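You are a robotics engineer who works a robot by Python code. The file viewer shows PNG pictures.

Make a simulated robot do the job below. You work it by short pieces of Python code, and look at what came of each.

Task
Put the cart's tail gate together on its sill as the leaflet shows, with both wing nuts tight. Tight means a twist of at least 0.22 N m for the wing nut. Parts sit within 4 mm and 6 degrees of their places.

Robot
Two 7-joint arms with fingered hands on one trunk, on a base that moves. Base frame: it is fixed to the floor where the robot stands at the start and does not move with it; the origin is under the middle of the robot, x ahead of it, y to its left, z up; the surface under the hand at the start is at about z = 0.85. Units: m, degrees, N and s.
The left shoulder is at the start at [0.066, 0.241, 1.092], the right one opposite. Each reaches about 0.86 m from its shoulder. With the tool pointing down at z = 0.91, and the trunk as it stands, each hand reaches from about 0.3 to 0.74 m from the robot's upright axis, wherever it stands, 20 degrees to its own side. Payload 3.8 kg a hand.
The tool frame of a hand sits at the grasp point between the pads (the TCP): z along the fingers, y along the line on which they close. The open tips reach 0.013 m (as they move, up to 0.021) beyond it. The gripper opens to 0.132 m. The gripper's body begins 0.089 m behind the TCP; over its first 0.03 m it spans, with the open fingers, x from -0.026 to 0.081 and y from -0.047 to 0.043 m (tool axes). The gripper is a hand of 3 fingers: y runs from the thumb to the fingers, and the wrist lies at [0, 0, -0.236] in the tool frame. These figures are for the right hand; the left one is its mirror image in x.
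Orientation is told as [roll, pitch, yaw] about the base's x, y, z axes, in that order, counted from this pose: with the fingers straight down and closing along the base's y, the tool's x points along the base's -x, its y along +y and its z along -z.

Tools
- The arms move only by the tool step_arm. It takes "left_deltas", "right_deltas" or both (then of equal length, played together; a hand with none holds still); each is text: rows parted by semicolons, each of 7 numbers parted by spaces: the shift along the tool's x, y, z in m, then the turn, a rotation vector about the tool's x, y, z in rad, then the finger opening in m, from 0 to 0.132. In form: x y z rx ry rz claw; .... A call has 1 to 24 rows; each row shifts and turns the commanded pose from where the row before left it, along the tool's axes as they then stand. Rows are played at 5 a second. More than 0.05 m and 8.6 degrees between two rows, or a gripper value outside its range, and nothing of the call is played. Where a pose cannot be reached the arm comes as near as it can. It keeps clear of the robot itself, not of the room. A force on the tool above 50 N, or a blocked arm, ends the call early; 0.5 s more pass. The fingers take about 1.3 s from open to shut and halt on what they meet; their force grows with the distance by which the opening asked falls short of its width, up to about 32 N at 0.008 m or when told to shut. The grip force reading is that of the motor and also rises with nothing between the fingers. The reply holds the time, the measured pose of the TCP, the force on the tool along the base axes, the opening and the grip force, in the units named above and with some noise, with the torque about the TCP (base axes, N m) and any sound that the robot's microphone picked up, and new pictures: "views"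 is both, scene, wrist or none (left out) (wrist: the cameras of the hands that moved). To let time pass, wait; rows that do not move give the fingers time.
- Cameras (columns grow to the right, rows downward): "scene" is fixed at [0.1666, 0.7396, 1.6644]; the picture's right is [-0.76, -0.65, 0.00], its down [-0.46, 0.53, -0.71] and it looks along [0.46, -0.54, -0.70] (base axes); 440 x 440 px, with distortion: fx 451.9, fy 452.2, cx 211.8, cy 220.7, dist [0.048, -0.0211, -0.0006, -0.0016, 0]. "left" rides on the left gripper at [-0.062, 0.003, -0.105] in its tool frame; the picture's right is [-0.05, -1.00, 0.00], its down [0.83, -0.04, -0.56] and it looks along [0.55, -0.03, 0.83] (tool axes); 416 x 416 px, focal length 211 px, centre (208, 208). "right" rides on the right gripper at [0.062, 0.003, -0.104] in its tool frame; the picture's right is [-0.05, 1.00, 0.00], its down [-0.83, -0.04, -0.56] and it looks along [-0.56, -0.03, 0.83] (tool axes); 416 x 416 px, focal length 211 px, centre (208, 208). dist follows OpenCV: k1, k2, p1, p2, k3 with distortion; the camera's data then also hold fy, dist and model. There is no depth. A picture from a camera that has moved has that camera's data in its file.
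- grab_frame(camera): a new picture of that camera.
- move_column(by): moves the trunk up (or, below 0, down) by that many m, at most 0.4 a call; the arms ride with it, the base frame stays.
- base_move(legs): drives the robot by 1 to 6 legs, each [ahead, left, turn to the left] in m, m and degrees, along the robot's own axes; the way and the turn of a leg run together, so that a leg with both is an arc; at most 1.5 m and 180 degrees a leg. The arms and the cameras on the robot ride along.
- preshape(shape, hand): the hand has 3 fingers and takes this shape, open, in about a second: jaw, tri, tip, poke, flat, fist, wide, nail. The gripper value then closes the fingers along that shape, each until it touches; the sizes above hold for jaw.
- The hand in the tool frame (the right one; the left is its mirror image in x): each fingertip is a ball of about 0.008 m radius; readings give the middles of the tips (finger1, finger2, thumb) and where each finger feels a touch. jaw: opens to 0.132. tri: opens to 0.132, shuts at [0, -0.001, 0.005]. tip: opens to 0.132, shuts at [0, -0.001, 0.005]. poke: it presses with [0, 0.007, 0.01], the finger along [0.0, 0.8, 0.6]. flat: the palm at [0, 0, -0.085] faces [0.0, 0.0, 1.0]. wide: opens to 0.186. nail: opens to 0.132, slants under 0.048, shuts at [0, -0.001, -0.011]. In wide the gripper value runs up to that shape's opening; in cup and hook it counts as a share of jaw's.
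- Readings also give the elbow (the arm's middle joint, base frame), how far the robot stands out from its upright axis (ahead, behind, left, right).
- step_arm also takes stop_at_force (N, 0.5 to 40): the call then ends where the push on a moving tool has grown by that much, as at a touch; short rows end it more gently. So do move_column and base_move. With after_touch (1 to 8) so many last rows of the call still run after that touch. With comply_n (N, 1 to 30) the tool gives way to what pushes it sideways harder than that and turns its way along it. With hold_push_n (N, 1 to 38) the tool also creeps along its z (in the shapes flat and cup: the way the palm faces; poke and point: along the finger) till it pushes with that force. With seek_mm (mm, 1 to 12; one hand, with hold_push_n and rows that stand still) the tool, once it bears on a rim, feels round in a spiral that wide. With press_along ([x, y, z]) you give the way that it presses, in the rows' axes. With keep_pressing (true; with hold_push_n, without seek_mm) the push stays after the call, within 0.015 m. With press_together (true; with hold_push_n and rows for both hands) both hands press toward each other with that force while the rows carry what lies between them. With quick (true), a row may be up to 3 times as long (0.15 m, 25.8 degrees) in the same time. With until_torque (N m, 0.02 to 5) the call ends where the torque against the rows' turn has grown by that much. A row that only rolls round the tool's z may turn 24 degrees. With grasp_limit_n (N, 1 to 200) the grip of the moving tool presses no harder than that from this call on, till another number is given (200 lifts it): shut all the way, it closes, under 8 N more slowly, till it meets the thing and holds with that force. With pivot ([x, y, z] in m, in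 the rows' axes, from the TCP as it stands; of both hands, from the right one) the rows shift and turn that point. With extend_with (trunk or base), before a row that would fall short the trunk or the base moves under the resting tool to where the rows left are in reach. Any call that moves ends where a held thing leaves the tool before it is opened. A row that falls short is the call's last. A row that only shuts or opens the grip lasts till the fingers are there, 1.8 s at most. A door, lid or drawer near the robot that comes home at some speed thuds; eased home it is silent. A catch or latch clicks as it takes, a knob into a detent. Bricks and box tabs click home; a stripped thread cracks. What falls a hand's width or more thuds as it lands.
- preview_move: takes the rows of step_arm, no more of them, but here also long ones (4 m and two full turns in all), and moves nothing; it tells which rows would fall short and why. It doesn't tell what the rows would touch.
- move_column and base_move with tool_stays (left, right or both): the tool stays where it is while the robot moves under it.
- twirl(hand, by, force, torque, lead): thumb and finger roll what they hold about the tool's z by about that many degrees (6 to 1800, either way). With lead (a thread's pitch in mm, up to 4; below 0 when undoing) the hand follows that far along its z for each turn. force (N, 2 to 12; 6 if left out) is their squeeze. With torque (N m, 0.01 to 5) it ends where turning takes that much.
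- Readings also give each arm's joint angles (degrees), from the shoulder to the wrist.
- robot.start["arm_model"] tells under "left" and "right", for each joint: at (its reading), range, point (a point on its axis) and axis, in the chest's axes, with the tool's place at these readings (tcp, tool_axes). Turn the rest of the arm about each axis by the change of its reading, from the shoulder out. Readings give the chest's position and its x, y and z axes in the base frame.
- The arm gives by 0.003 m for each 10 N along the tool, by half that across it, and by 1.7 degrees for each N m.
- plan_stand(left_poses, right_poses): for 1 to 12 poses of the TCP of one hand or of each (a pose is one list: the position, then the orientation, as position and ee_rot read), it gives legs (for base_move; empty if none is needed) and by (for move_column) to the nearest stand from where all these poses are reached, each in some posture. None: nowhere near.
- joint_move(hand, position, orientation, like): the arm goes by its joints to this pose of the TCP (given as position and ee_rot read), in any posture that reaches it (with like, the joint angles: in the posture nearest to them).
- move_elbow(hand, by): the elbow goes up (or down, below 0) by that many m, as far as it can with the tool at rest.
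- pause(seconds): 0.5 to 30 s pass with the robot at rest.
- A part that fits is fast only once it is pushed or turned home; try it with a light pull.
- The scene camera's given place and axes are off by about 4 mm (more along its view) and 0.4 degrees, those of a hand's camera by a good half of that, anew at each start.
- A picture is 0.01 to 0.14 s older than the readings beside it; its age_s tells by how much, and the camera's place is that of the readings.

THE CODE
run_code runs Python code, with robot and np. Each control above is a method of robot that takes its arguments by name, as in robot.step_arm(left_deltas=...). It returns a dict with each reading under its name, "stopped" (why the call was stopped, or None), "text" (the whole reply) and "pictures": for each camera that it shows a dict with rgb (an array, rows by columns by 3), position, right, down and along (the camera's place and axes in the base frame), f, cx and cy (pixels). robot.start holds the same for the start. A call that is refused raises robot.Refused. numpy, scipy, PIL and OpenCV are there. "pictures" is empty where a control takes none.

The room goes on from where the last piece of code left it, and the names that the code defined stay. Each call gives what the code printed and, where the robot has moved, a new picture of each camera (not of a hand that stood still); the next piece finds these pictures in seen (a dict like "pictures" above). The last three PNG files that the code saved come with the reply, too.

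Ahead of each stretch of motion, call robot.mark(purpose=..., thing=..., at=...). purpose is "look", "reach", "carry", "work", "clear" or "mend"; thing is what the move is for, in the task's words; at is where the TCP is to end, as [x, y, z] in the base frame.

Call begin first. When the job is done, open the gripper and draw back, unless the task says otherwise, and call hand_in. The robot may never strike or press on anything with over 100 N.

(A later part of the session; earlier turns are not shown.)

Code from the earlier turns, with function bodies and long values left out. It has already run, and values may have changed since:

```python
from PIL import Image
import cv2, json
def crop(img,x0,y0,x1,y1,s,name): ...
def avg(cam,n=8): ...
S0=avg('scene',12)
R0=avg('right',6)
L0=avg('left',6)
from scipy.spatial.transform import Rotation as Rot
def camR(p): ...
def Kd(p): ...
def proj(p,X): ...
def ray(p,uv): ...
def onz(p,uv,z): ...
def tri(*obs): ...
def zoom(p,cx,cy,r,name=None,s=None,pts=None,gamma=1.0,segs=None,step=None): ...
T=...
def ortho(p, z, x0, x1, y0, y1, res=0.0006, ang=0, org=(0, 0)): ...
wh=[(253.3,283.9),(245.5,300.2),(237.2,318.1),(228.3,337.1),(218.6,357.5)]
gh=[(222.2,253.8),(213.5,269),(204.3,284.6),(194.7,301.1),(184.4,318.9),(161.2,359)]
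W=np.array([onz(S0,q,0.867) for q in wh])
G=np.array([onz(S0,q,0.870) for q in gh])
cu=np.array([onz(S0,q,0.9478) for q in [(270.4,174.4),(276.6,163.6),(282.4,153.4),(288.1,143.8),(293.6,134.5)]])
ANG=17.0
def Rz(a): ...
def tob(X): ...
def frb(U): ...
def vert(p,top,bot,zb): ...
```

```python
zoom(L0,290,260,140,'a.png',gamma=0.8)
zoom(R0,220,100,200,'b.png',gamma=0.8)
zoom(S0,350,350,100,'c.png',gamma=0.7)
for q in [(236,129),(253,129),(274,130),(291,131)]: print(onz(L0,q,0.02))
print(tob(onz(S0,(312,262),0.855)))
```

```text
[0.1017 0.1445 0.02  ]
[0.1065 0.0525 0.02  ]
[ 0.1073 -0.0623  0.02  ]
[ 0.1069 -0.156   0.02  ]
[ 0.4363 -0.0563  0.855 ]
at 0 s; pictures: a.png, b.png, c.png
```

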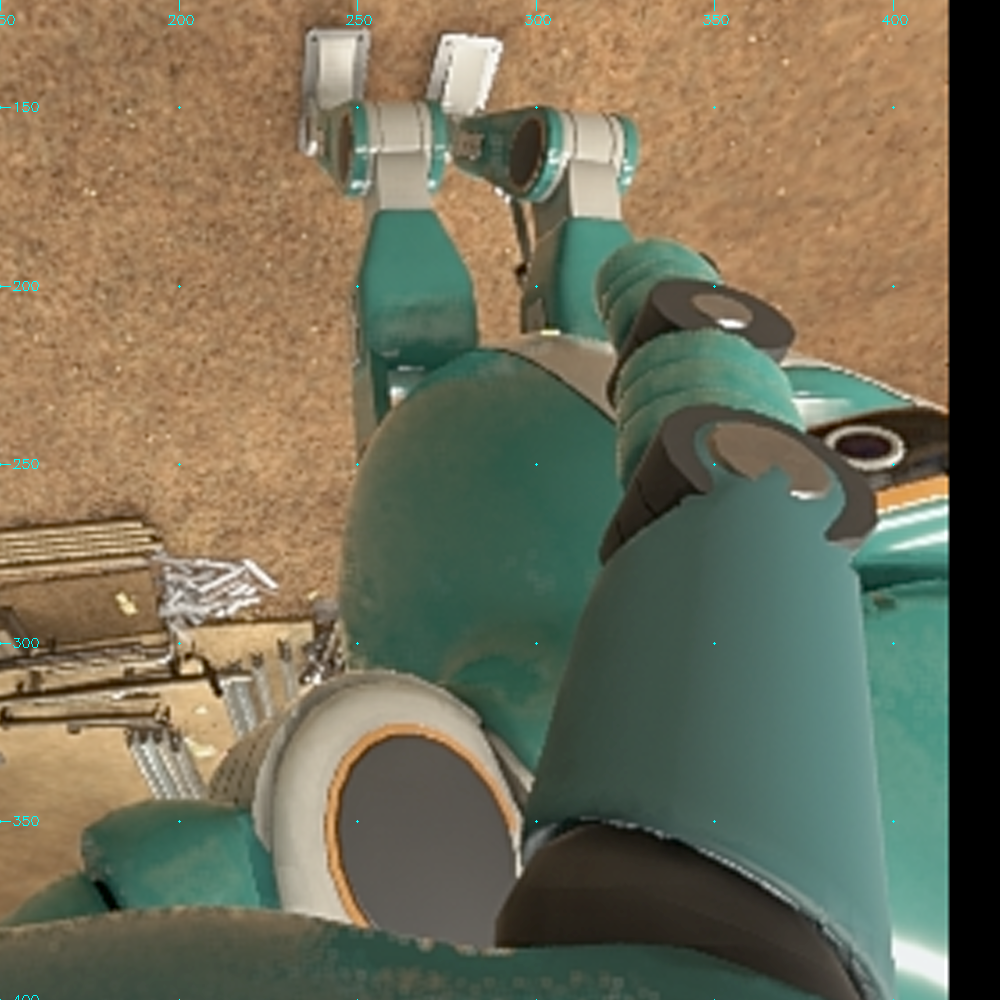

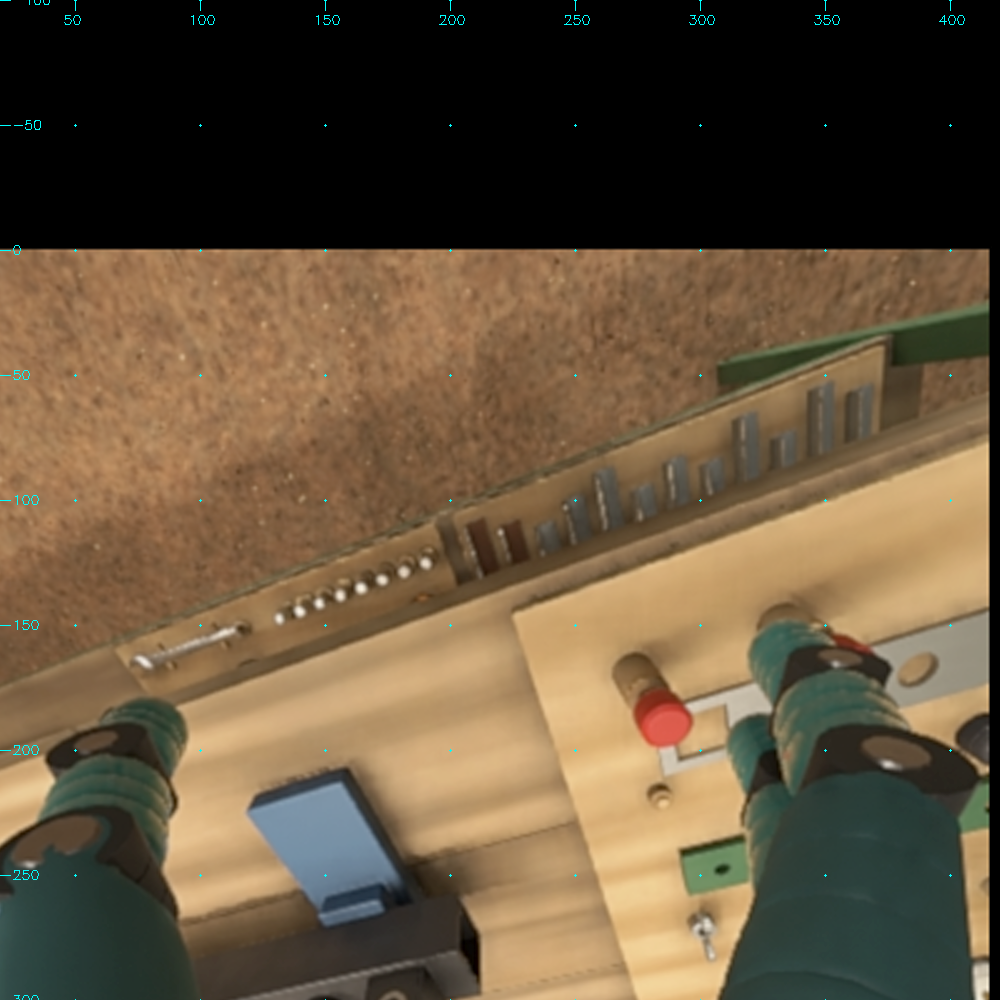

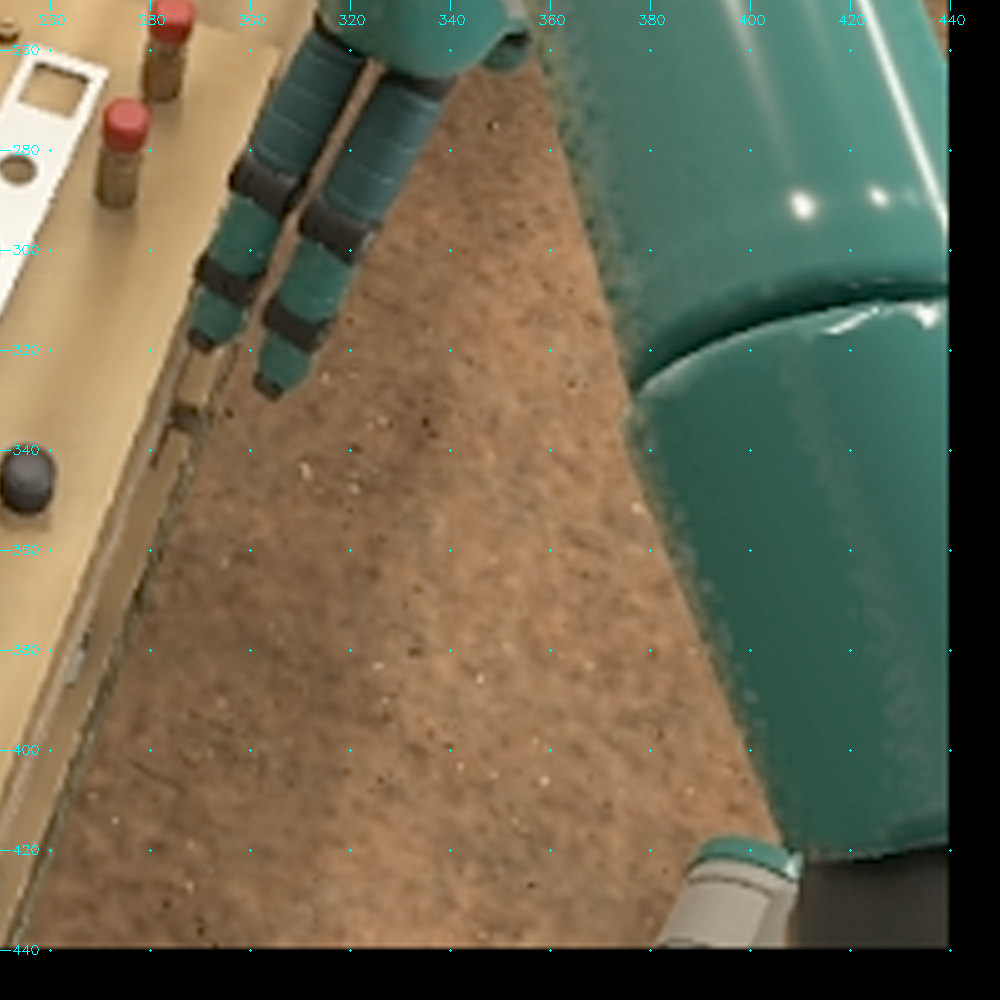

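```python
print('knee',tri((S0,(397,420)),(L0,(262,150))))
from scipy.optimize import least_squares
AM=robot.start['arm_model']
R_DOWN=np.diag([-1.,1,-1])
def e2R(e): return Rot.from_euler('xyz',e,degrees=True).as_matrix()@R_DOWN
def R2e(R): return Rot.from_matrix(R@R_DOWN.T).as_euler('xyz',degrees=True)
def rod(a,t):
    a=np.array(a)/np.linalg.norm(a);K=np.array([[0,-a[2],a[1]],[a[2],0,-a[0]],[-a[1],a[0],0]]);return np.eye(3)+np.sin(t)*K+(1-np.cos(t))*K@K
def fk(h,q,chest):
    m=AM[h];R=np.eye(3);t=np.zeros(3);pts=[]
    for i in range(7):
        p=np.array(m['point'][i]);pts.append(R@p+t)
        Ri=rod(m['axis'][i],np.radians(q[i]-m['at'][i]));t=R@(p-Ri@p)+t;R=R@Ri
    cp,cR=chest
    return cp+cR@(R@np.array(m['tcp'])+t),cR@R@np.array(m['tool_axes']).T,[cp+cR@x for x in pts]
def chest_of(r): return np.array(r['chest position']),np.array(r['chest axes']).T
ST=robot.start
for h in('left','right'):
    P,R,pts=fk(h,ST[h+'_joint angles'],chest_of(ST));print(P,R2e(R),pts[3],pts[1])
def ik(h,P,R,chest,q0,w=0.0005):
    rg=np.array(AM[h]['range']);q0=np.clip(q0,rg[:,0]+3.1,rg[:,1]-3.1)
    def f(q):
        p,r,_=fk(h,q,chest)
        return np.r_[(p-P)*10,Rot.from_matrix(r@R.T).as_rotvec()*2,(q-q0)*w*0.1]
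    s=least_squares(f,q0,bounds=(rg[:,0]+3,rg[:,1]-3),x_scale=30,max_nfev=60)
    e=f(s.x);return s.x,np.linalg.norm(e[:3])/10,np.degrees(np.linalg.norm(e[3:6])/2)
def chest_at(u,v,hd,up=False):
    o=frb([u,v,0]);cp,cR=chest_of(ST)
    if up: cp=np.array([0.0,0,1.18]);cR=Rot.from_euler('y',10,degrees=True).as_matrix()
    return o+Rz(hd)@cp,Rz(hd)@cR
for up in (False,True):
  for st in [(0.22,-0.2,0),(0.22,-0.22,-10)]:
    ch=chest_at(*st,up);q=np.array(ST['left_joint angles'],float);print(up,st)
    for U,yaw in [([0.712,0.358,1.1],17),([0.76,0.358,1.07],17),([0.62,0,1.16],17),([0.597,-0.16,1.16],17),([0.597,-0.45,1.16],17),([0.597,-0.40,1.17],-30),([0.597,-0.40,1.17],-73),([0.479,0.36,1.08],17)]:
        q,e,er=ik('left',frb(U),e2R([0,0,yaw]),ch,q);print(U,yaw,q.round(0),round(e,4),round(er,1),tob(fk('left',q,ch)[2][3]).round(2))
```

```text
knee (array([0.1292, 0.0969, 0.4904]), [array([-8. ,  1.6]), array([3.3, 4.5])])
[0.3126 0.3099 1.1055] [ 0.027   0.0855 -0.0169] [0.0967 0.5061 1.2773] [0.0667 0.2423 1.0923]
[0.4348 0.0676 0.9882] [-0.055  -0.1146 -0.0013] [ 0.3996 -0.2232  1.1656] [ 0.0802 -0.233   1.1129]
False (0.22, -0.2, 0)
[0.712, 0.358, 1.1] 17 [  54.  131.  -43.   66.  -54.   98. -104.] 0.0 0.0 [0.43 0.26 1.28]
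[0.76, 0.358, 1.07] 17 [  48.  117.  -25.   57.  -68.  103. -101.] 0.0 0.0 [0.48 0.28 1.23]
[0.62, 0, 1.16] 17 [ 43. 144.   7. 110. -32.  94. -44.] 0.0 0.0 [0.4  0.2  1.35]
[0.597, -0.16, 1.16] 17 [-21. 144.  90. 103. -45. 102.  -4.] 0.0029 0.9 [0.55 0.13 1.31]
[0.597, -0.45, 1.16] 17 [-27. 144.  90. 114. -53.  55.   3.] 0.1347 38.7 [0.57 0.13 1.29]
[0.597, -0.4, 1.17] -30 [-24. 144.  90. 111. -50.  63. -46.] 0.1069 33.2 [0.56 0.13 1.3 ]
[0.597, -0.4, 1.17] -73 [-24. 144.  90. 111. -50.  63. -89.] 0.1069 33.2 [0.56 0.13 1.3 ]
[0.479, 0.36, 1.08] 17 [-63.  56. 106. 107. -72. 112. -94.] 0.0088 3.6 [0.2  0.31 1.17]
False (0.22, -0.22, -10)
[0.712, 0.358, 1.1] 17 [  69.  140.  -70.   62.  -52.   97. -114.] 0.0 0.0 [0.45 0.22 1.28]
[0.76, 0.358, 1.07] 17 [  67.  130.  -67.   54.  -54.   96. -113.] 0.0 0.0 [0.5  0.22 1.26]
[0.62, 0, 1.16] 17 [ 72. 144. -20. 117. -36. 102. -41.] 0.0 0.0 [0.42 0.2  1.31]
[0.597, -0.16, 1.16] 17 [ 31. 144.  29. 113. -29.  92. -18.] 0.0 0.0 [0.49 0.12 1.36]
[0.597, -0.45, 1.16] 17 [-27. 144.  90. 108. -52.  69.   7.] 0.0883 28.5 [0.62 0.04 1.29]
[0.597, -0.4, 1.17] -30 [-24. 144.  90. 106. -49.  78. -41.] 0.0666 22.3 [0.61 0.04 1.3 ]
[0.597, -0.4, 1.17] -73 [-24. 144.  90. 106. -49.  78. -84.] 0.0666 22.3 [0.61 0.04 1.3 ]
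[0.479, 0.36, 1.08] 17 [ -63.   41.  106.  104.  -78.  112. -105.] 0.0164 6.9 [0.21 0.26 1.15]
True (0.22, -0.2, 0)
[0.712, 0.358, 1.1] 17 [ 29. 121. -35.  71. -57.  88. -99.] 0.0 0.0 [0.42 0.29 1.33]
[0.76, 0.358, 1.07] 17 [ 46. 103. -32.  60. -79.  99. -96.] 0.0 0.0 [0.47 0.3  1.26]
[0.62, 0, 1.16] 17 [ 83.  92. -33. 121. -60. 112. -14.] 0.0 0.0 [0.53 0.26 1.27]
[0.597, -0.16, 1.16] 17 [100.  62. -46. 117. -64. 111.  12.] 0.0 0.0 [0.63 0.11 1.28]
[0.597, -0.45, 1.16] 17 [120.  13. -62.  59. -79. 107.   2.] 0.0 0.0 [ 0.58 -0.17  1.31]
[0.597, -0.4, 1.17] -30 [116.  22. -57.  74. -79. 110. -39.] 0.0 0.0 [ 0.61 -0.12  1.3 ]
[0.597, -0.4, 1.17] -73 [115.  21. -55.  73. -80. 112. -82.] 0.0 0.0 [ 0.61 -0.12  1.29]
[0.479, 0.36, 1.08] 17 [ 97. 144. -90. 101. -72. 105. -96.] 0.0324 10.5 [0.26 0.32 1.28]
True (0.22, -0.22, -10)
[0.712, 0.358, 1.1] 17 [  45.  133.  -71.   71.  -45.   81. -111.] 0.0 0.0 [0.44 0.23 1.36]
[0.76, 0.358, 1.07] 17 [  44.  122.  -66.   61.  -50.   83. -109.] 0.0 0.0 [0.49 0.24 1.32]
[0.62, 0, 1.16] 17 [ 44. 144. -22. 125. -39.  81. -46.] 0.0 0.0 [0.39 0.2  1.42]
[0.597, -0.16, 1.16] 17 [  2. 144.  33. 120. -36.  77. -19.] 0.0 0.0 [0.49 0.11 1.44]
[0.597, -0.45, 1.16] 17 [-51. 144.  90. 114. -60.  58.   6.] 0.1017 30.1 [0.6  0.07 1.36]
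[0.597, -0.4, 1.17] -30 [-48. 144.  90. 113. -57.  66. -42.] 0.0754 23.9 [0.59 0.07 1.36]
[0.597, -0.4, 1.17] -73 [-48. 144.  90. 113. -57.  66. -85.] 0.0755 23.9 [0.59 0.07 1.36]
[0.479, 0.36, 1.08] 17 [-63.  46.  93. 110. -87. 112. -98.] 0.0117 4.3 [0.21 0.29 1.17]
at 0 s; pictures: none, as the robot has not moved
```

```python
robot.mark(purpose="reach",thing="post",at=[0.576,0.55,1.12])
r=robot.move_column(by=0.08)
print(r['text'])
LAST=r
```

```text
time_s: 1.5
left_position: [0.3141, 0.3102, 1.1852]
left_ee_rot: [-0.1, 0.4, 0.0]
left_ft_force: [-0.1, 0.0, 0.4]
left_ft_torque: [0.0, 0.02, -0.03]
left_gripper_width: 0.1319
left_grip_force: 0.2
left_shape: jaw
left_fingertips: [[-0.012, 0.0746, 0.0051], [0.0117, 0.0738, 0.0043], [-0.0006, -0.0753, 0.0035]]
left_joint angles: [4.1, 136.8, 23.3, 111.7, -40.7, 86.0, -57.3]
left_elbow: [0.0513, 0.4553, 1.4203]
right_position: [0.4368, 0.0664, 1.064]
right_ee_rot: [0.0, 0.4, 0.0]
right_ft_force: [-0.3, 0.2, 1.0]
right_ft_torque: [0.0, 0.0, -0.05]
right_gripper_width: 0.1319
right_grip_force: 0.0
right_shape: jaw
right_fingertips: [[0.012, 0.0743, 0.0053], [-0.012, 0.0742, 0.0047], [0.0, -0.0758, 0.0033]]
right_joint angles: [97.8, 18.8, -54.5, 77.9, 86.8, -108.3, -11.7]
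right_elbow: [0.3492, -0.2022, 1.2099]
trunk travel left (down, up): [-0.48, 0.002]
robot x, y, heading: [-0.0032, 0.0018, -0.2]
stands out: [0.481, 0.28, 0.534, 0.304]
chest position: [-0.0154, 0.0004, 1.1825]
chest axes: [[0.9911, -0.0001, -0.1327], [0.0001, 1.0, -0.0001], [0.1327, 0.0001, 0.9911]]
at 2 s; pictures: scene, right, left
```

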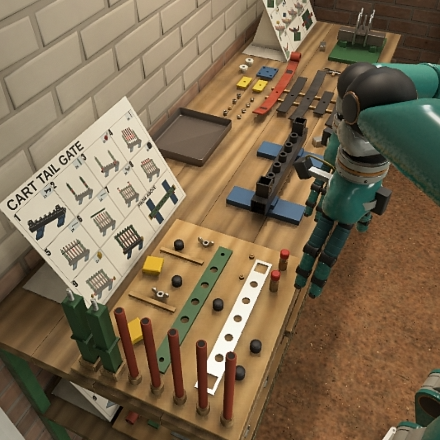

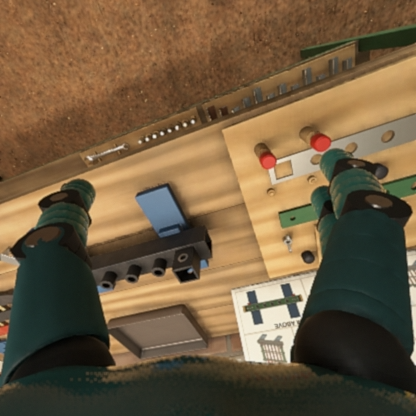

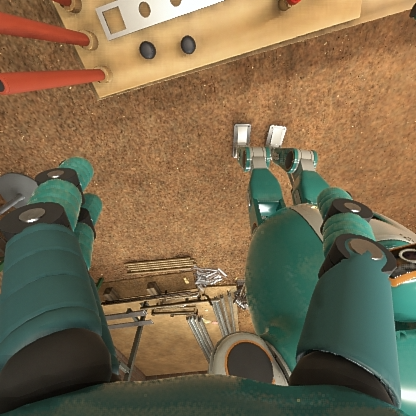

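```python
R1=avg('right',8);L1=avg('left',8);S1=avg('scene',8)
CH_UP=chest_of(LAST)
def chest_at(u,v,hd,ch=None):
    cp,cR=ch or CH_UP
    return frb([u,v,0])+Rz(hd)@cp,Rz(hd)@cR
rng=np.random.default_rng(0)
def best_ik(h,P,R,chest,n=6,q0=None):
    rg=np.array(AM[h]['range']);best=None
    def pen(q):
        m=np.minimum(q-rg[:,0],rg[:,1]-q); return np.maximum(0,35-m)/35
    for i in range(n):
        qs=rng.uniform(rg[:,0]+10,rg[:,1]-10) if (i or q0 is None) else np.clip(q0,rg[:,0]+1,rg[:,1]-1)
        def f(q):
            p,r,_=fk(h,q,chest)
            return np.r_[(p-P)*30,Rot.from_matrix(r@R.T).as_rotvec()*6,0.05*pen(q)**2]
        s=least_squares(f,qs,bounds=(rg[:,0],rg[:,1]),x_scale=30,max_nfev=50)
        if best is None or s.cost<best.cost: best=s
    q=best.x;p,r,pts=fk(h,q,chest)
    return q,np.linalg.norm(p-P),np.minimum(q-rg[:,0],rg[:,1]-q).min(),pts
for st in [(0.21,-0.2,0),(0.21,-0.22,-12)]:
    ch=chest_at(*st);print(st,tob(fk('left',LAST['left_joint angles'],ch)[2][1]))
    for U,yaw in [([0.76,0.358,1.04],17),([0.76,0.358,1.1],17),([0.597,-0.16,1.16],17),([0.597,-0.45,1.16],17),([0.597,-0.40,1.17],-30),([0.479,0.36,1.07],17),([0.479,0.36,1.12],17),([0.76,0.115,0.88],17),([0.708,0.278,0.88],17),([0.49,0.27,0.88],17)]:
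        q,e,m,pts=best_ik('left',frb(U),e2R([0,0,yaw]),ch,4,LAST['left_joint angles']);print(U,yaw,q.round(0),round(e,4),round(m,1),tob(pts[3]).round(2))
```

```text
(0.21, -0.2, 0) [0.2868 0.031  1.1797]
[0.76, 0.358, 1.04] 17 [ 106.  100. -114.   57.  -65.   85. -100.] 0.0 30.4 [0.47 0.28 1.29]
[0.76, 0.358, 1.1] 17 [  95.   99.  -87.   52.  -75.   98. -100.] 0.0 17.0 [0.48 0.28 1.29]
[0.597, -0.16, 1.16] 17 [135.  69. -99. 113. -53.  85.  -8.] 0.0 30.1 [0.53 0.13 1.41]
[0.597, -0.45, 1.16] 17 [ 137.   14. -103.   52.  -41.   88.  -14.] 0.0 26.7 [ 0.51 -0.17  1.38]
[0.597, -0.4, 1.17] -30 [136.  25. -98.  68. -46.  87. -56.] 0.0 28.3 [ 0.53 -0.11  1.4 ]
[0.479, 0.36, 1.07] 17 [ 168.   56.  103.  111.   20.   47. -168.] 0.0 1.9 [0.42 0.13 1.49]
[0.479, 0.36, 1.12] 17 [ 168.   51.  100.  107.   20.   56. -169.] 0.0 2.1 [0.42 0.11 1.5 ]
[0.76, 0.115, 0.88] 17 [ 98.   4. 118.  92. -86. -79.  29.] 0.0 27.2 [ 0.59 -0.13  1.17]
[0.708, 0.278, 0.88] 17 [ 11.  96. -21.  87. -83.  72. -75.] 0.0 42.5 [0.43 0.32 1.2 ]
[0.49, 0.27, 0.88] 17 [ -45.   59.   45.  127. -105.   93.  -71.] 0.0 16.8 [0.2  0.34 1.11]
(0.21, -0.22, -12) [ 0.3331 -0.01    1.1797]
[0.76, 0.358, 1.04] 17 [ 107.   67.  114.   59. -116.  -84.   19.] 0.0 31.1 [0.64 0.09 1.3 ]
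[0.76, 0.358, 1.1] 17 [ 29. 121. -52.  52. 131. -88.  70.] 0.0 26.2 [0.49 0.23 1.33]
[0.597, -0.16, 1.16] 17 [-38. 132.  75. 116. -52.  91.  -5.] 0.0 14.8 [0.55 0.13 1.37]
[0.597, -0.45, 1.16] 17 [ 133.   35. -100.   76.  -49.   85.   -0.] 0.0 29.8 [ 0.57 -0.15  1.4 ]
[0.597, -0.4, 1.17] -30 [ 136.   44. -102.   87.  132.  -84.  134.] 0.0 31.4 [ 0.58 -0.1   1.42]
[0.479, 0.36, 1.07] 17 [109.  69.  90. 106.  70.  86. 146.] 0.0 26.3 [0.62 0.1  1.32]
[0.479, 0.36, 1.12] 17 [ 136.   67.   78.  102. -126.  -78.  -25.] 0.0 34.3 [0.58 0.08 1.4 ]
[0.76, 0.115, 0.88] 17 [ 65. 107. -88. 101. -77.  58. -56.] 0.0 39.6 [0.53 0.23 1.27]
[0.708, 0.278, 0.88] 17 [-35.  77.  35.  89. -96.  84. -79.] 0.0 30.8 [0.41 0.3  1.15]
[0.49, 0.27, 0.88] 17 [140.  78. 115. 124.  79.  29. 138.] 0.0 20.3 [0.57 0.14 1.37]
at 2 s; pictures: none, as the robot has not moved
```

```python
def meas(h,r=None):
    r=r or LAST
    return np.array(r[h+'_position'],float),e2R(r[h+'_ee_rot'])
def row(P0,R0,P1,R1,g):
    d=R0.T@(P1-P0);w=Rot.from_matrix(R0.T@R1).as_rotvec()
    return ' '.join('%.5f'%x for x in (*d,*w))+' %.4f'%g
def YB(yaw=0,pitch=0,roll=0): return Rz(ANG)@e2R([roll,pitch,yaw])   # orientation told in the bench frame
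def base_of(r=None):
    r=r or LAST; return np.array(r['robot x, y, heading'],float)
def prev(h,poses,stand=None,g=0.05):
    P,R=meas(h);rows=[]
    for P1,R1 in poses:
        if stand is not None:
            o=frb([stand[0],stand[1],0]);b=base_of();M=Rz(b[2])@Rz(stand[2]).T
            P1=M@(P1-o)+np.array([b[0],b[1],0]);R1=M@R1
        rows.append(row(P,R,P1,R1,g));P,R=P1,R1
    r=robot.preview_move(**{h+'_deltas':'; '.join(rows)})
    return r['text']
for st in [(0.21,-0.2,0),(0.22,-0.17,0),(0.24,-0.2,17),(0.22,-0.2,-12)]:
    print(st)
    print(' post',prev('left',[(frb(U),YB(y)) for U,y in [([0.71,0.358,1.15],0),([0.71,0.358,1.04],0),([0.71,0.358,1.12],0),([0.6,0,1.17],0),([0.597,-0.45,1.17],0),([0.597,-0.45,1.1],0),([0.597,-0.45,1.18],0),([0.6,0,1.18],0),([0.76,0.358,1.12],0),([0.76,0.358,1.04],0),([0.76,0.358,1.1],0),([0.597,-0.16,1.17],0),([0.597,-0.16,1.1],0)]],st))
    print(' bar',prev('left',[(frb(U),YB(y)) for U,y in [([0.55,0.1,1.17],0),([0.479,0.36,1.12],0),([0.479,0.36,1.07],0),([0.479,0.36,1.12],0),([0.52,0,1.17],-20),([0.52,-0.3,1.17],-40),([0.597,-0.4,1.17],-45),([0.597,-0.4,1.13],-45),([0.597,-0.4,1.18],-45),([0.6,0,1.18],-20),([0.525,0.36,1.12],0),([0.525,0.36,1.07],0)]],st))
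```

```text
(0.21, -0.2, 0)
 post left hand would fall short: row 5, 6, 7, 8, 12, 13 (row 5: joint 2 at its end (1 is at the shoulder); short by 0.307 m and 0.0 degrees; another posture of the arm reaches the last pose; with extend_with the robot looks for a place from which the rows are in reach)
left fingertips at the last pose, as now bent (base frame): [[0.345, 0.225, 1.095], [0.322, 0.218, 1.095], [0.376, 0.079, 1.096]]
 bar left hand would fall short: row 6, 7, 8, 9, 10 (row 6: joint 2 at its end (1 is at the shoulder); short by 0.143 m and 10.0 degrees; another posture of the arm reaches the last pose; with extend_with the robot looks for a place from which the rows are in reach)
left fingertips at the last pose, as now bent (base frame): [[0.126, 0.702, 1.064], [0.103, 0.696, 1.064], [0.158, 0.556, 1.065]]
(0.22, -0.17, 0)
 post left hand would fall short: row 5, 6, 7, 8, 12, 13 (row 5: joint 2 at its end (1 is at the shoulder); short by 0.333 m and 0.0 degrees; another posture of the arm reaches the last pose; with extend_with the robot looks for a place from which the rows are in reach)
left fingertips at the last pose, as now bent (base frame): [[0.344, 0.194, 1.095], [0.321, 0.187, 1.095], [0.375, 0.048, 1.096]]
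 bar left hand would fall short: row 6, 7, 8, 9, 10 (row 6: joint 2 at its end (1 is at the shoulder); short by 0.173 m and 12.0 degrees; another posture of the arm reaches the last pose; with extend_with the robot looks for a place from which the rows are in reach)
left fingertips at the last pose, as now bent (base frame): [[0.125, 0.671, 1.064], [0.102, 0.664, 1.064], [0.157, 0.525, 1.065]]
(0.24, -0.2, 17)
 post left hand would fall short: row 5, 6, 7, 8, 9, 10, 11, 12, 13 (row 5: joint 2 at its end (1 is at the shoulder); short by 0.421 m and 0.0 degrees; another posture of the arm reaches the last pose; with extend_with the robot looks for a place from which the rows are in reach)
left fingertips at the last pose, as now bent (base frame): [[0.365, 0.113, 1.095], [0.341, 0.114, 1.095], [0.352, -0.035, 1.095]]
 bar left hand would fall short: row 6, 7, 8, 9, 10 (row 6: joint 2 at its end (1 is at the shoulder); short by 0.232 m and 15.0 degrees; another posture of the arm reaches the last pose; with extend_with the robot looks for a place from which the rows are in reach)
left fingertips at the last pose, as now bent (base frame): [[0.295, 0.634, 1.065], [0.271, 0.634, 1.065], [0.283, 0.485, 1.066]]
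(0.22, -0.2, -12)
 post left hand would fall short: row 5, 6, 7, 8 (row 5: the arm would meet the other arm; short by 0.171 m and 0.0 degrees; another posture of the arm reaches the last pose; with extend_with the robot looks for a place from which the rows are in reach)
left fingertips at the last pose, as now bent (base frame): [[0.282, 0.288, 1.095], [0.261, 0.277, 1.094], [0.343, 0.152, 1.096]]
 bar left hand would fall short: row 2, 3, 4, 5, 6, 7, 8, 9, 10, 11 (row 2: joint 1, 6 at its end (1 is at the shoulder); short by 0.229 m and 0.0 degrees; another posture of the arm reaches the last pose; with extend_with the robot looks for a place from which the rows are in reach)
left fingertips at the last pose, as now bent (base frame): [[-0.031, 0.709, 1.063], [-0.052, 0.698, 1.063], [0.03, 0.573, 1.064]]
at 2 s; pictures: scene
```

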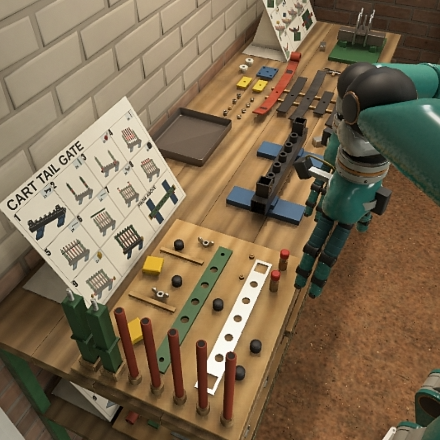

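```python
def fam_ik(h,P,R,chest,q0,lo=None,hi=None):
    rg=np.array(AM[h]['range'])
    lo=rg[:,0] if lo is None else np.maximum(rg[:,0],lo); hi=rg[:,1] if hi is None else np.minimum(rg[:,1],hi)
    def f(q):
        p,r,_=fk(h,q,chest); m=np.minimum(q-lo,hi-q)
        return np.r_[(p-P)*30,Rot.from_matrix(r@R.T).as_rotvec()*6,0.05*(np.maximum(0,35-m)/35)**2,(q-q0)*2e-5]
    s=least_squares(f,np.clip(q0,lo+1,hi-1),bounds=(lo,hi),x_scale=30,max_nfev=80)
    q=s.x;p,r,pts=fk(h,q,chest)
    return q,np.linalg.norm(p-P),np.minimum(q-lo,hi-q).min(),pts
HI=np.array([170,105,147,144,164,115,172.])
for st in [(0.21,-0.2,0),(0.22,-0.2,8),(0.23,-0.2,17),(0.21,-0.15,0),(0.21,-0.1,5),(0.21,-0.05,17),(0.21,-0.05,5)]:
    ch=chest_at(*st);out=[]
    for nm,U,yaw in [('pf',[0.76,0.358,1.09],0),('pn',[0.71,0.358,1.09],0),('sR',[0.597,-0.45,1.16],0),('b5',[0.663,0.36,1.11],0),('b3',[0.57,0.36,1.11],0),('b2',[0.525,0.36,1.11],0),('b1',[0.479,0.36,1.11],0),('c5',[0.597,-0.403,1.17],-30),('c3',[0.597,-0.307,1.17],-30),('c2',[0.597,-0.259,1.17],-30)]:
        q,e,m,pts=fam_ik('left',frb(U),YB(yaw),ch,np.array([110,70,-80,80,-60,90,-60.]),hi=HI)
        out.append('%s:%s'%(nm,'%.0f'%m if e<0.001 else 'X'))
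    print(st,' '.join(out))
```

```text
(0.21, -0.2, 0) pf:7 pn:X sR:29 b5:X b3:X b2:X b1:X c5:30 c3:32 c2:32
(0.22, -0.2, 8) pf:20 pn:8 sR:25 b5:0 b3:X b2:X b1:X c5:29 c3:32 c2:32
(0.23, -0.2, 17) pf:24 pn:22 sR:10 b5:13 b3:X b2:X b1:X c5:26 c3:31 c2:32
(0.21, -0.15, 0) pf:5 pn:X sR:12 b5:X b3:X b2:X b1:X c5:27 c3:32 c2:32
(0.21, -0.1, 5) pf:15 pn:4 sR:X b5:X b3:X b2:X b1:X c5:X c3:29 c2:31
(0.21, -0.05, 17) pf:30 pn:27 sR:X b5:20 b3:8 b2:X b1:X c5:X c3:X c2:22
(0.21, -0.05, 5) pf:16 pn:9 sR:X b5:0 b3:X b2:X b1:X c5:X c3:23 c2:29
at 2 s; pictures: none, as the robot has not moved
```

```python
def prev2(lp,rp,stand=None,g=0.05,full=False):
    kw={};n=max(len(lp or []),len(rp or []))
    for h,poses in (('left',lp),('right',rp)):
        if not poses: continue
        poses=list(poses)+[poses[-1]]*(n-len(poses))
        P,R=meas(h);rows=[]
        for P1,R1 in poses:
            if stand is not None:
                o=frb([stand[0],stand[1],0]);b=base_of();M=Rz(b[2])@Rz(stand[2]).T
                P1=M@(P1-o)+np.array([b[0],b[1],0]);R1=M@R1
            rows.append(row(P,R,P1,R1,g));P,R=P1,R1
        kw[h+'_deltas']='; '.join(rows)
    t=robot.preview_move(**kw)['text']
    return t if full else ' | '.join(l[:150] for l in t.split('\n') if 'fingertips' not in l)
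PARK=(frb([0.36,-0.66,1.05]),YB(0))
for st in [(0.21,-0.2,-12),(0.2,-0.17,-15),(0.2,-0.23,-8),(0.19,-0.15,-20)]:
    print(st)
    print(' post',prev2([(frb(U),YB(y)) for U,y in [([0.71,0.358,1.15],0),([0.71,0.358,1.04],0),([0.71,0.358,1.12],0),([0.68,0,1.17],0),([0.597,-0.45,1.17],0),([0.597,-0.45,1.1],0),([0.597,-0.45,1.18],0),([0.68,0,1.18],0),([0.76,0.358,1.12],0),([0.76,0.358,1.04],0),([0.76,0.358,1.1],0),([0.597,-0.16,1.17],0),([0.597,-0.16,1.1],0)]],[PARK],st))
    for bu,cv in [(0.663,-0.403),(0.57,-0.307),(0.525,-0.259),(0.479,-0.211)]:
        print(' bar',bu,prev2([(frb(U),YB(y)) for U,y in [([0.62,0.1,1.17],0),([bu,0.36,1.12],0),([bu,0.36,1.07],0),([bu,0.36,1.12],0),([0.66,0.1,1.17],-10),([0.68,-0.16,1.17],-30),([0.597,cv,1.17],-45),([0.597,cv,1.13],-45),([0.597,cv,1.18],-45),([0.62,0,1.18],-20)]],[PARK],st))
```

```text
(0.21, -0.2, -12)
 post left hand would fall short: row 5, 6, 7, 8 (row 5: joint 2 at its end (1 is at the shoulder); short by 0.234 m and 0.0 degrees; another posture of the
 bar 0.663 every row is in reach
 bar 0.57 left hand would fall short: row 7, 8, 9, 10 (row 7: joint 2 at its end (1 is at the shoulder); short by 0.101 m and 9.0 degrees; another posture of th
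 bar 0.525 left hand would fall short: row 2, 4, 5, 7, 8, 9 (row 2: joint 1, 6 at its end (1 is at the shoulder); short by 0.151 m and 0.0 degrees; another postu
 bar 0.479 left hand would fall short: row 2, 4, 5 (row 2: joint 1, 6 at its end (1 is at the shoulder); short by 0.189 m and 0.0 degrees; another posture of the
(0.2, -0.17, -15)
 post left hand would fall short: row 5, 6, 7, 8 (row 5: joint 2 at its end (1 is at the shoulder); short by 0.243 m and 0.0 degrees; another posture of the
 bar 0.663 every row is in reach
 bar 0.57 left hand would fall short: row 2, 4, 5, 7, 8, 9, 10 (row 2: joint 1, 6 at its end (1 is at the shoulder); short by 0.089 m and 0.0 degrees; another p
 bar 0.525 left hand would fall short: row 2, 4, 5, 7, 8, 9, 10 (row 2: joint 1, 6 at its end (1 is at the shoulder); short by 0.151 m and 0.0 degrees; another p
 bar 0.479 left hand would fall short: row 2, 4, 5 (row 2: joint 1, 6 at its end (1 is at the shoulder); short by 0.186 m and 0.0 degrees; another posture of the
(0.2, -0.23, -8)
 post left hand would fall short: row 5, 6, 7, 8 (row 5: joint 2 at its end (1 is at the shoulder); short by 0.237 m and 0.0 degrees; another posture of the
 bar 0.663 every row is in reach
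 bar 0.57 every row is in reach
 bar 0.525 left hand would fall short: row 7, 8, 9 (row 7: joint 2 at its end (1 is at the shoulder); short by 0.049 m and 6.0 degrees; another posture of the ar
 bar 0.479 left hand would fall short: row 2, 4, 5 (row 2: joint 1, 6 at its end (1 is at the shoulder); short by 0.125 m and 0.0 degrees; another posture of the
(0.19, -0.15, -20)
 post every row is in reach
 bar 0.663 left hand would fall short: row 7, 8, 9, 10 (row 7: joint 2 at its end (1 is at the shoulder); short by 0.187 m and 11.0 degrees; another posture of t
 bar 0.57 left hand would fall short: row 2, 4, 5, 7, 8, 9, 10 (row 2: joint 1, 6 at its end (1 is at the shoulder); short by 0.168 m and 0.0 degrees; another p
 bar 0.525 left hand would fall short: row 2, 4, 5, 7, 8, 9 (row 2: joint 1, 6 at its end (1 is at the shoulder); short by 0.196 m and 0.0 degrees; another postu
 bar 0.479 left hand would fall short: row 2, 3, 4, 5 (row 2: joint 1, 6 at its end (1 is at the shoulder); short by 0.222 m and 0.0 degrees; another posture of
at 2 s; pictures: scene
```

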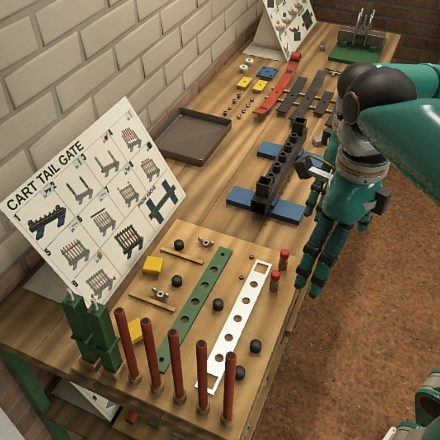

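```python
LOG=[]
def show(r,h=('left','right')):
    global LAST
    LAST=r;LOG.append({k:v for k,v in r.items() if k!='pictures'})
    if isinstance(h,str):h=(h,)
    b=base_of(r)
    print('t=%.1f stopped=%s base(b)=%s hd=%.1f'%(r['time_s'],r['stopped'],tob([b[0],b[1],0])[:2],b[2]))
    for x in h:
        P,R=meas(x,r)
        print(' ',x,'U',tob(P),'rpy',R2e(Rz(-ANG)@R).round(1),'F',tob(r[x+'_ft_force']).round(1),'T',tob(r[x+'_ft_torque']).round(2),'w',r[x+'_gripper_width'],'gf',r[x+'_grip_force'],'q',np.round(r[x+'_joint angles']).astype(int))
    std=set(k for k in ST.keys())
    for l in r['text'].split('\n'):
        if l.split(':')[0] not in std and not l.startswith('at '): print('   >',l)
def base_to(u,v,hd=17.0,**kw):
    b=base_of();d=Rz(-b[2])@(frb([u,v,0])-np.array([b[0],b[1],0]));th=np.radians(hd-b[2])
    if abs(th)>1e-3:
        V=np.array([[np.sin(th),-(1-np.cos(th))],[1-np.cos(th),np.sin(th)]])/th;d=np.linalg.solve(V,d[:2])
    r=robot.base_move(legs=[[float(d[0]),float(d[1]),float(np.degrees(th))]],**kw);show(r);return r
robot.mark(purpose="reach",thing="post",at=[0.576,0.55,1.12])
r=base_to(0.22,-0.19,15)
print(r['text'])
```

```text
t=3.9 stopped=None base(b)=[ 0.2192 -0.191 ] hd=15.2
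  left U [0.5445 0.109  1.1852] rpy [-0.1  0.  -2. ] F [ 0.8 -0.2  0.6] T [-0.02  0.03 -0.02] w 0.1319 gf 0.1 q [  4 137  23 112 -41  86 -57]
  right U [ 0.6567 -0.1374  1.0669] rpy [ 0.   0.1 -2. ] F [-0.3  0.1 -0.4] T [ 0.01 -0.    0.05] w 0.1319 gf 0.1 q [  98   19  -54   78   87 -108  -12]
time_s: 3.9
left_position: [0.4889, 0.2634, 1.1852]
left_ee_rot: [-0.1, 0.0, 15.0]
left_ft_force: [0.8, 0.0, 0.6]
left_ft_torque: [-0.03, 0.02, -0.02]
left_gripper_width: 0.1319
left_grip_force: 0.1
left_shape: jaw
left_fingertips: [[-0.012, 0.0746, 0.0051], [0.0117, 0.0738, 0.0043], [-0.0006, -0.0753, 0.0035]]
left_joint angles: [4.4, 136.6, 23.2, 111.8, -40.9, 86.1, -57.2]
left_elbow: [0.1956, 0.3376, 1.419]
right_position: [0.6682, 0.0606, 1.0669]
right_ee_rot: [0.0, 0.1, 15.0]
right_ft_force: [-0.3, 0.0, -0.4]
right_ft_torque: [0.01, 0.0, 0.05]
right_gripper_width: 0.1319
right_grip_force: 0.1
right_shape: jaw
right_fingertips: [[0.012, 0.0743, 0.0053], [-0.012, 0.0742, 0.0047], [0.0, -0.0758, 0.0033]]
right_joint angles: [98.0, 19.0, -54.4, 78.2, 86.8, -108.3, -11.5]
right_elbow: [0.6547, -0.2259, 1.2111]
trunk travel left (down, up): [-0.48, 0.002]
robot x, y, heading: [0.2655, -0.1186, 15.2]
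stands out: [0.478, 0.28, 0.535, 0.305]
chest position: [0.2515, -0.1211, 1.1822]
chest axes: [[0.9575, 0.2567, -0.1317], [-0.2589, 0.9659, 0.0002], [0.1273, 0.0339, 0.9913]]
at 4 s; pictures: scene, right, left
```

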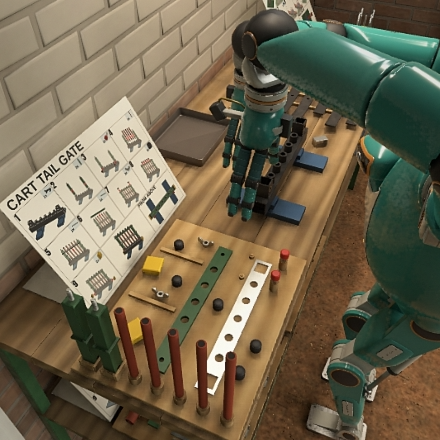

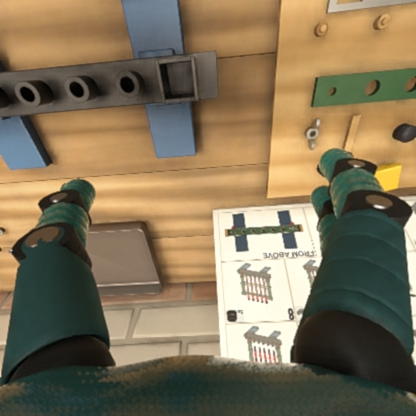

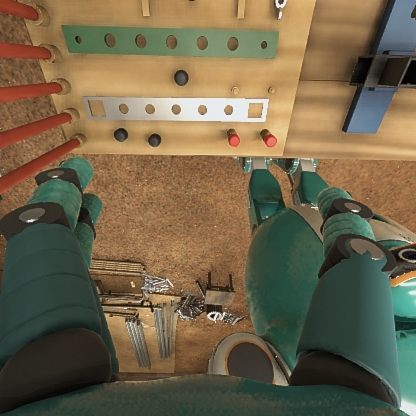

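```python
R2=avg('right',10);L2=avg('left',10);S2=avg('scene',8)
zoom(R2,120,90,110,'a.png',gamma=0.6)
zoom(L2,170,80,125,'b.png',s=5)
zoom(R2,330,100,90,'c.png')
```

```text
at 4 s; pictures: a.png, b.png, c.png
```

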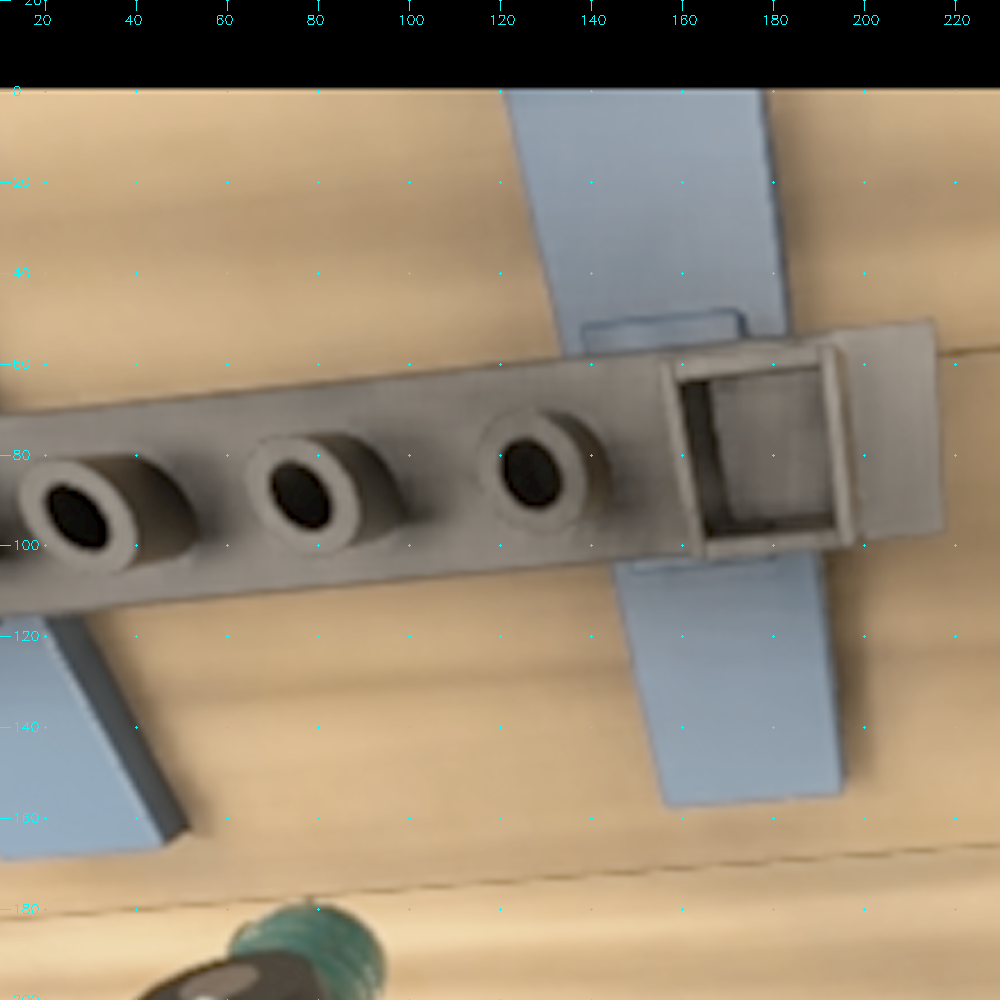

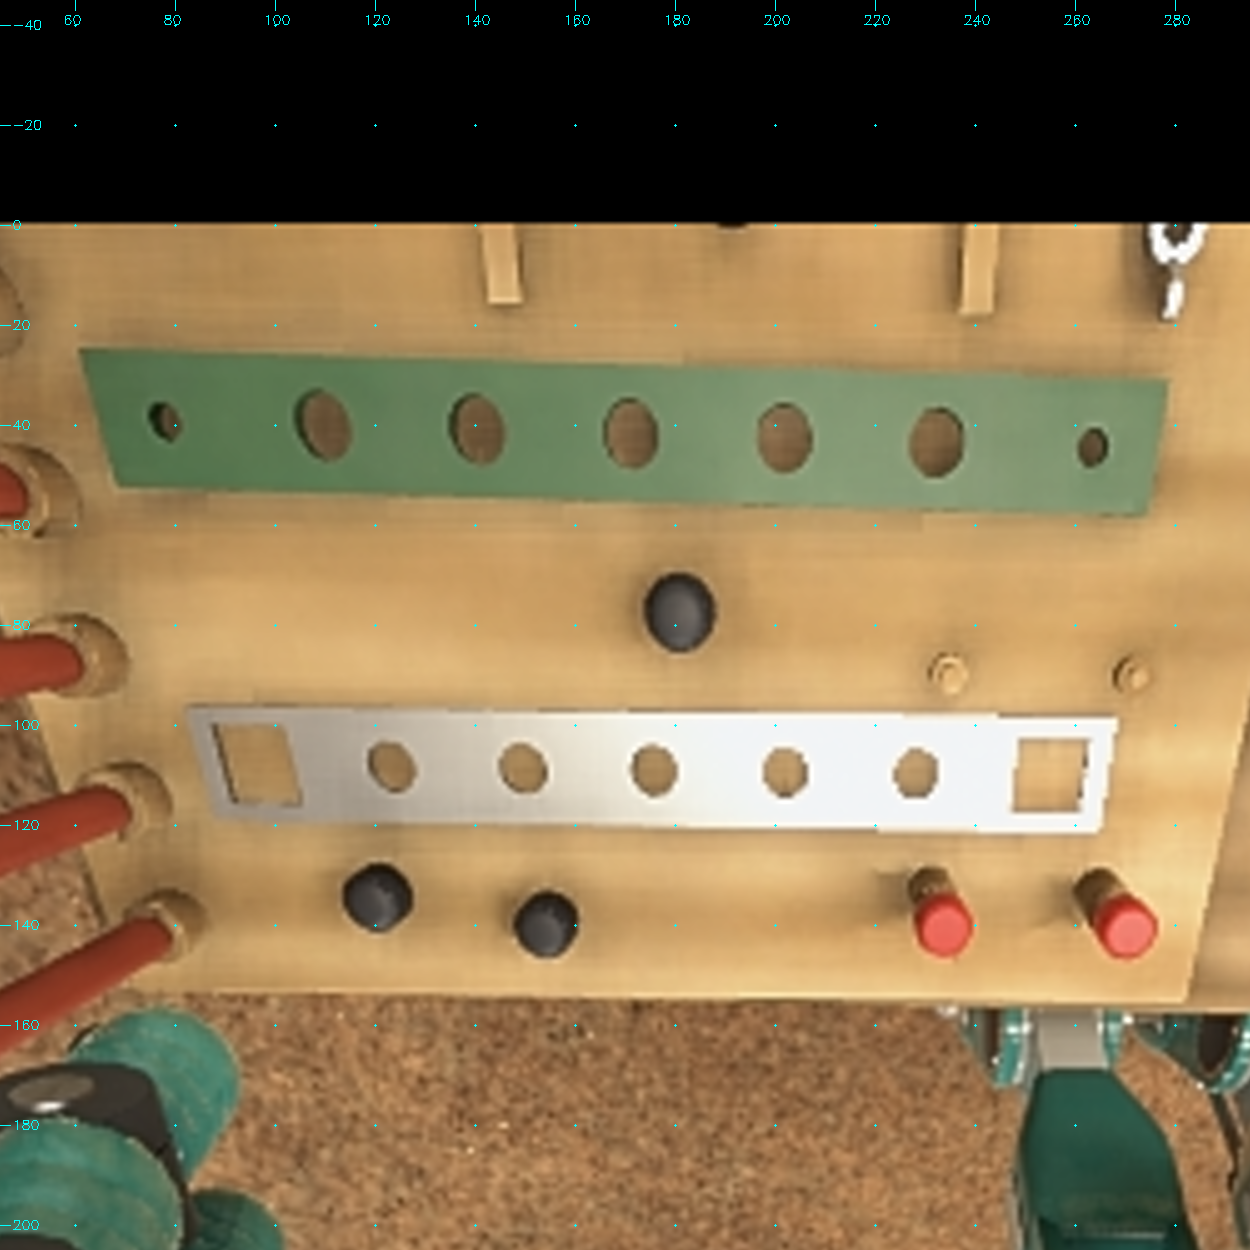

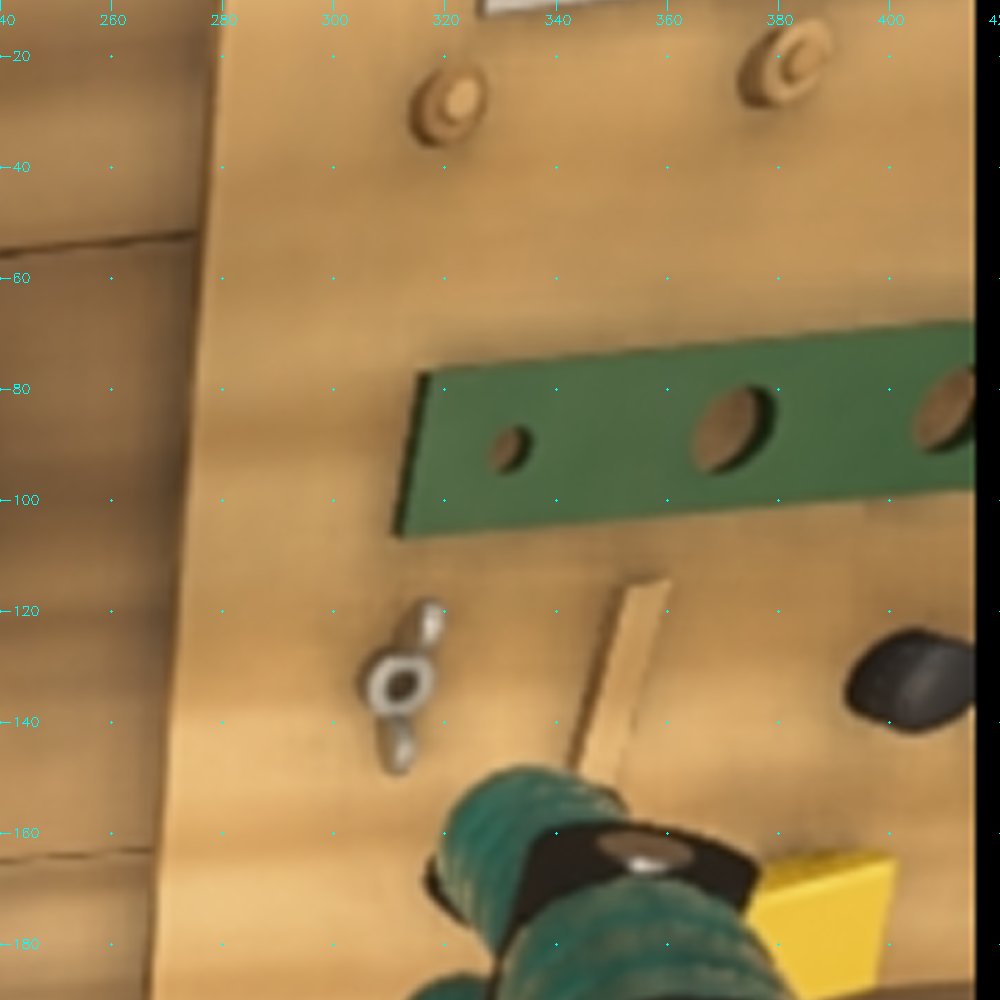

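```python
c=zoom(R2,270,285,80);Image.fromarray(c[::-1,::-1]).save('a.png')
zoom(R1,230,215,130,'b.png',gamma=0.8)
zoom(L1,150,50,160,'c.png')
```

```text
at 4 s; pictures: a.png, b.png, c.png
```

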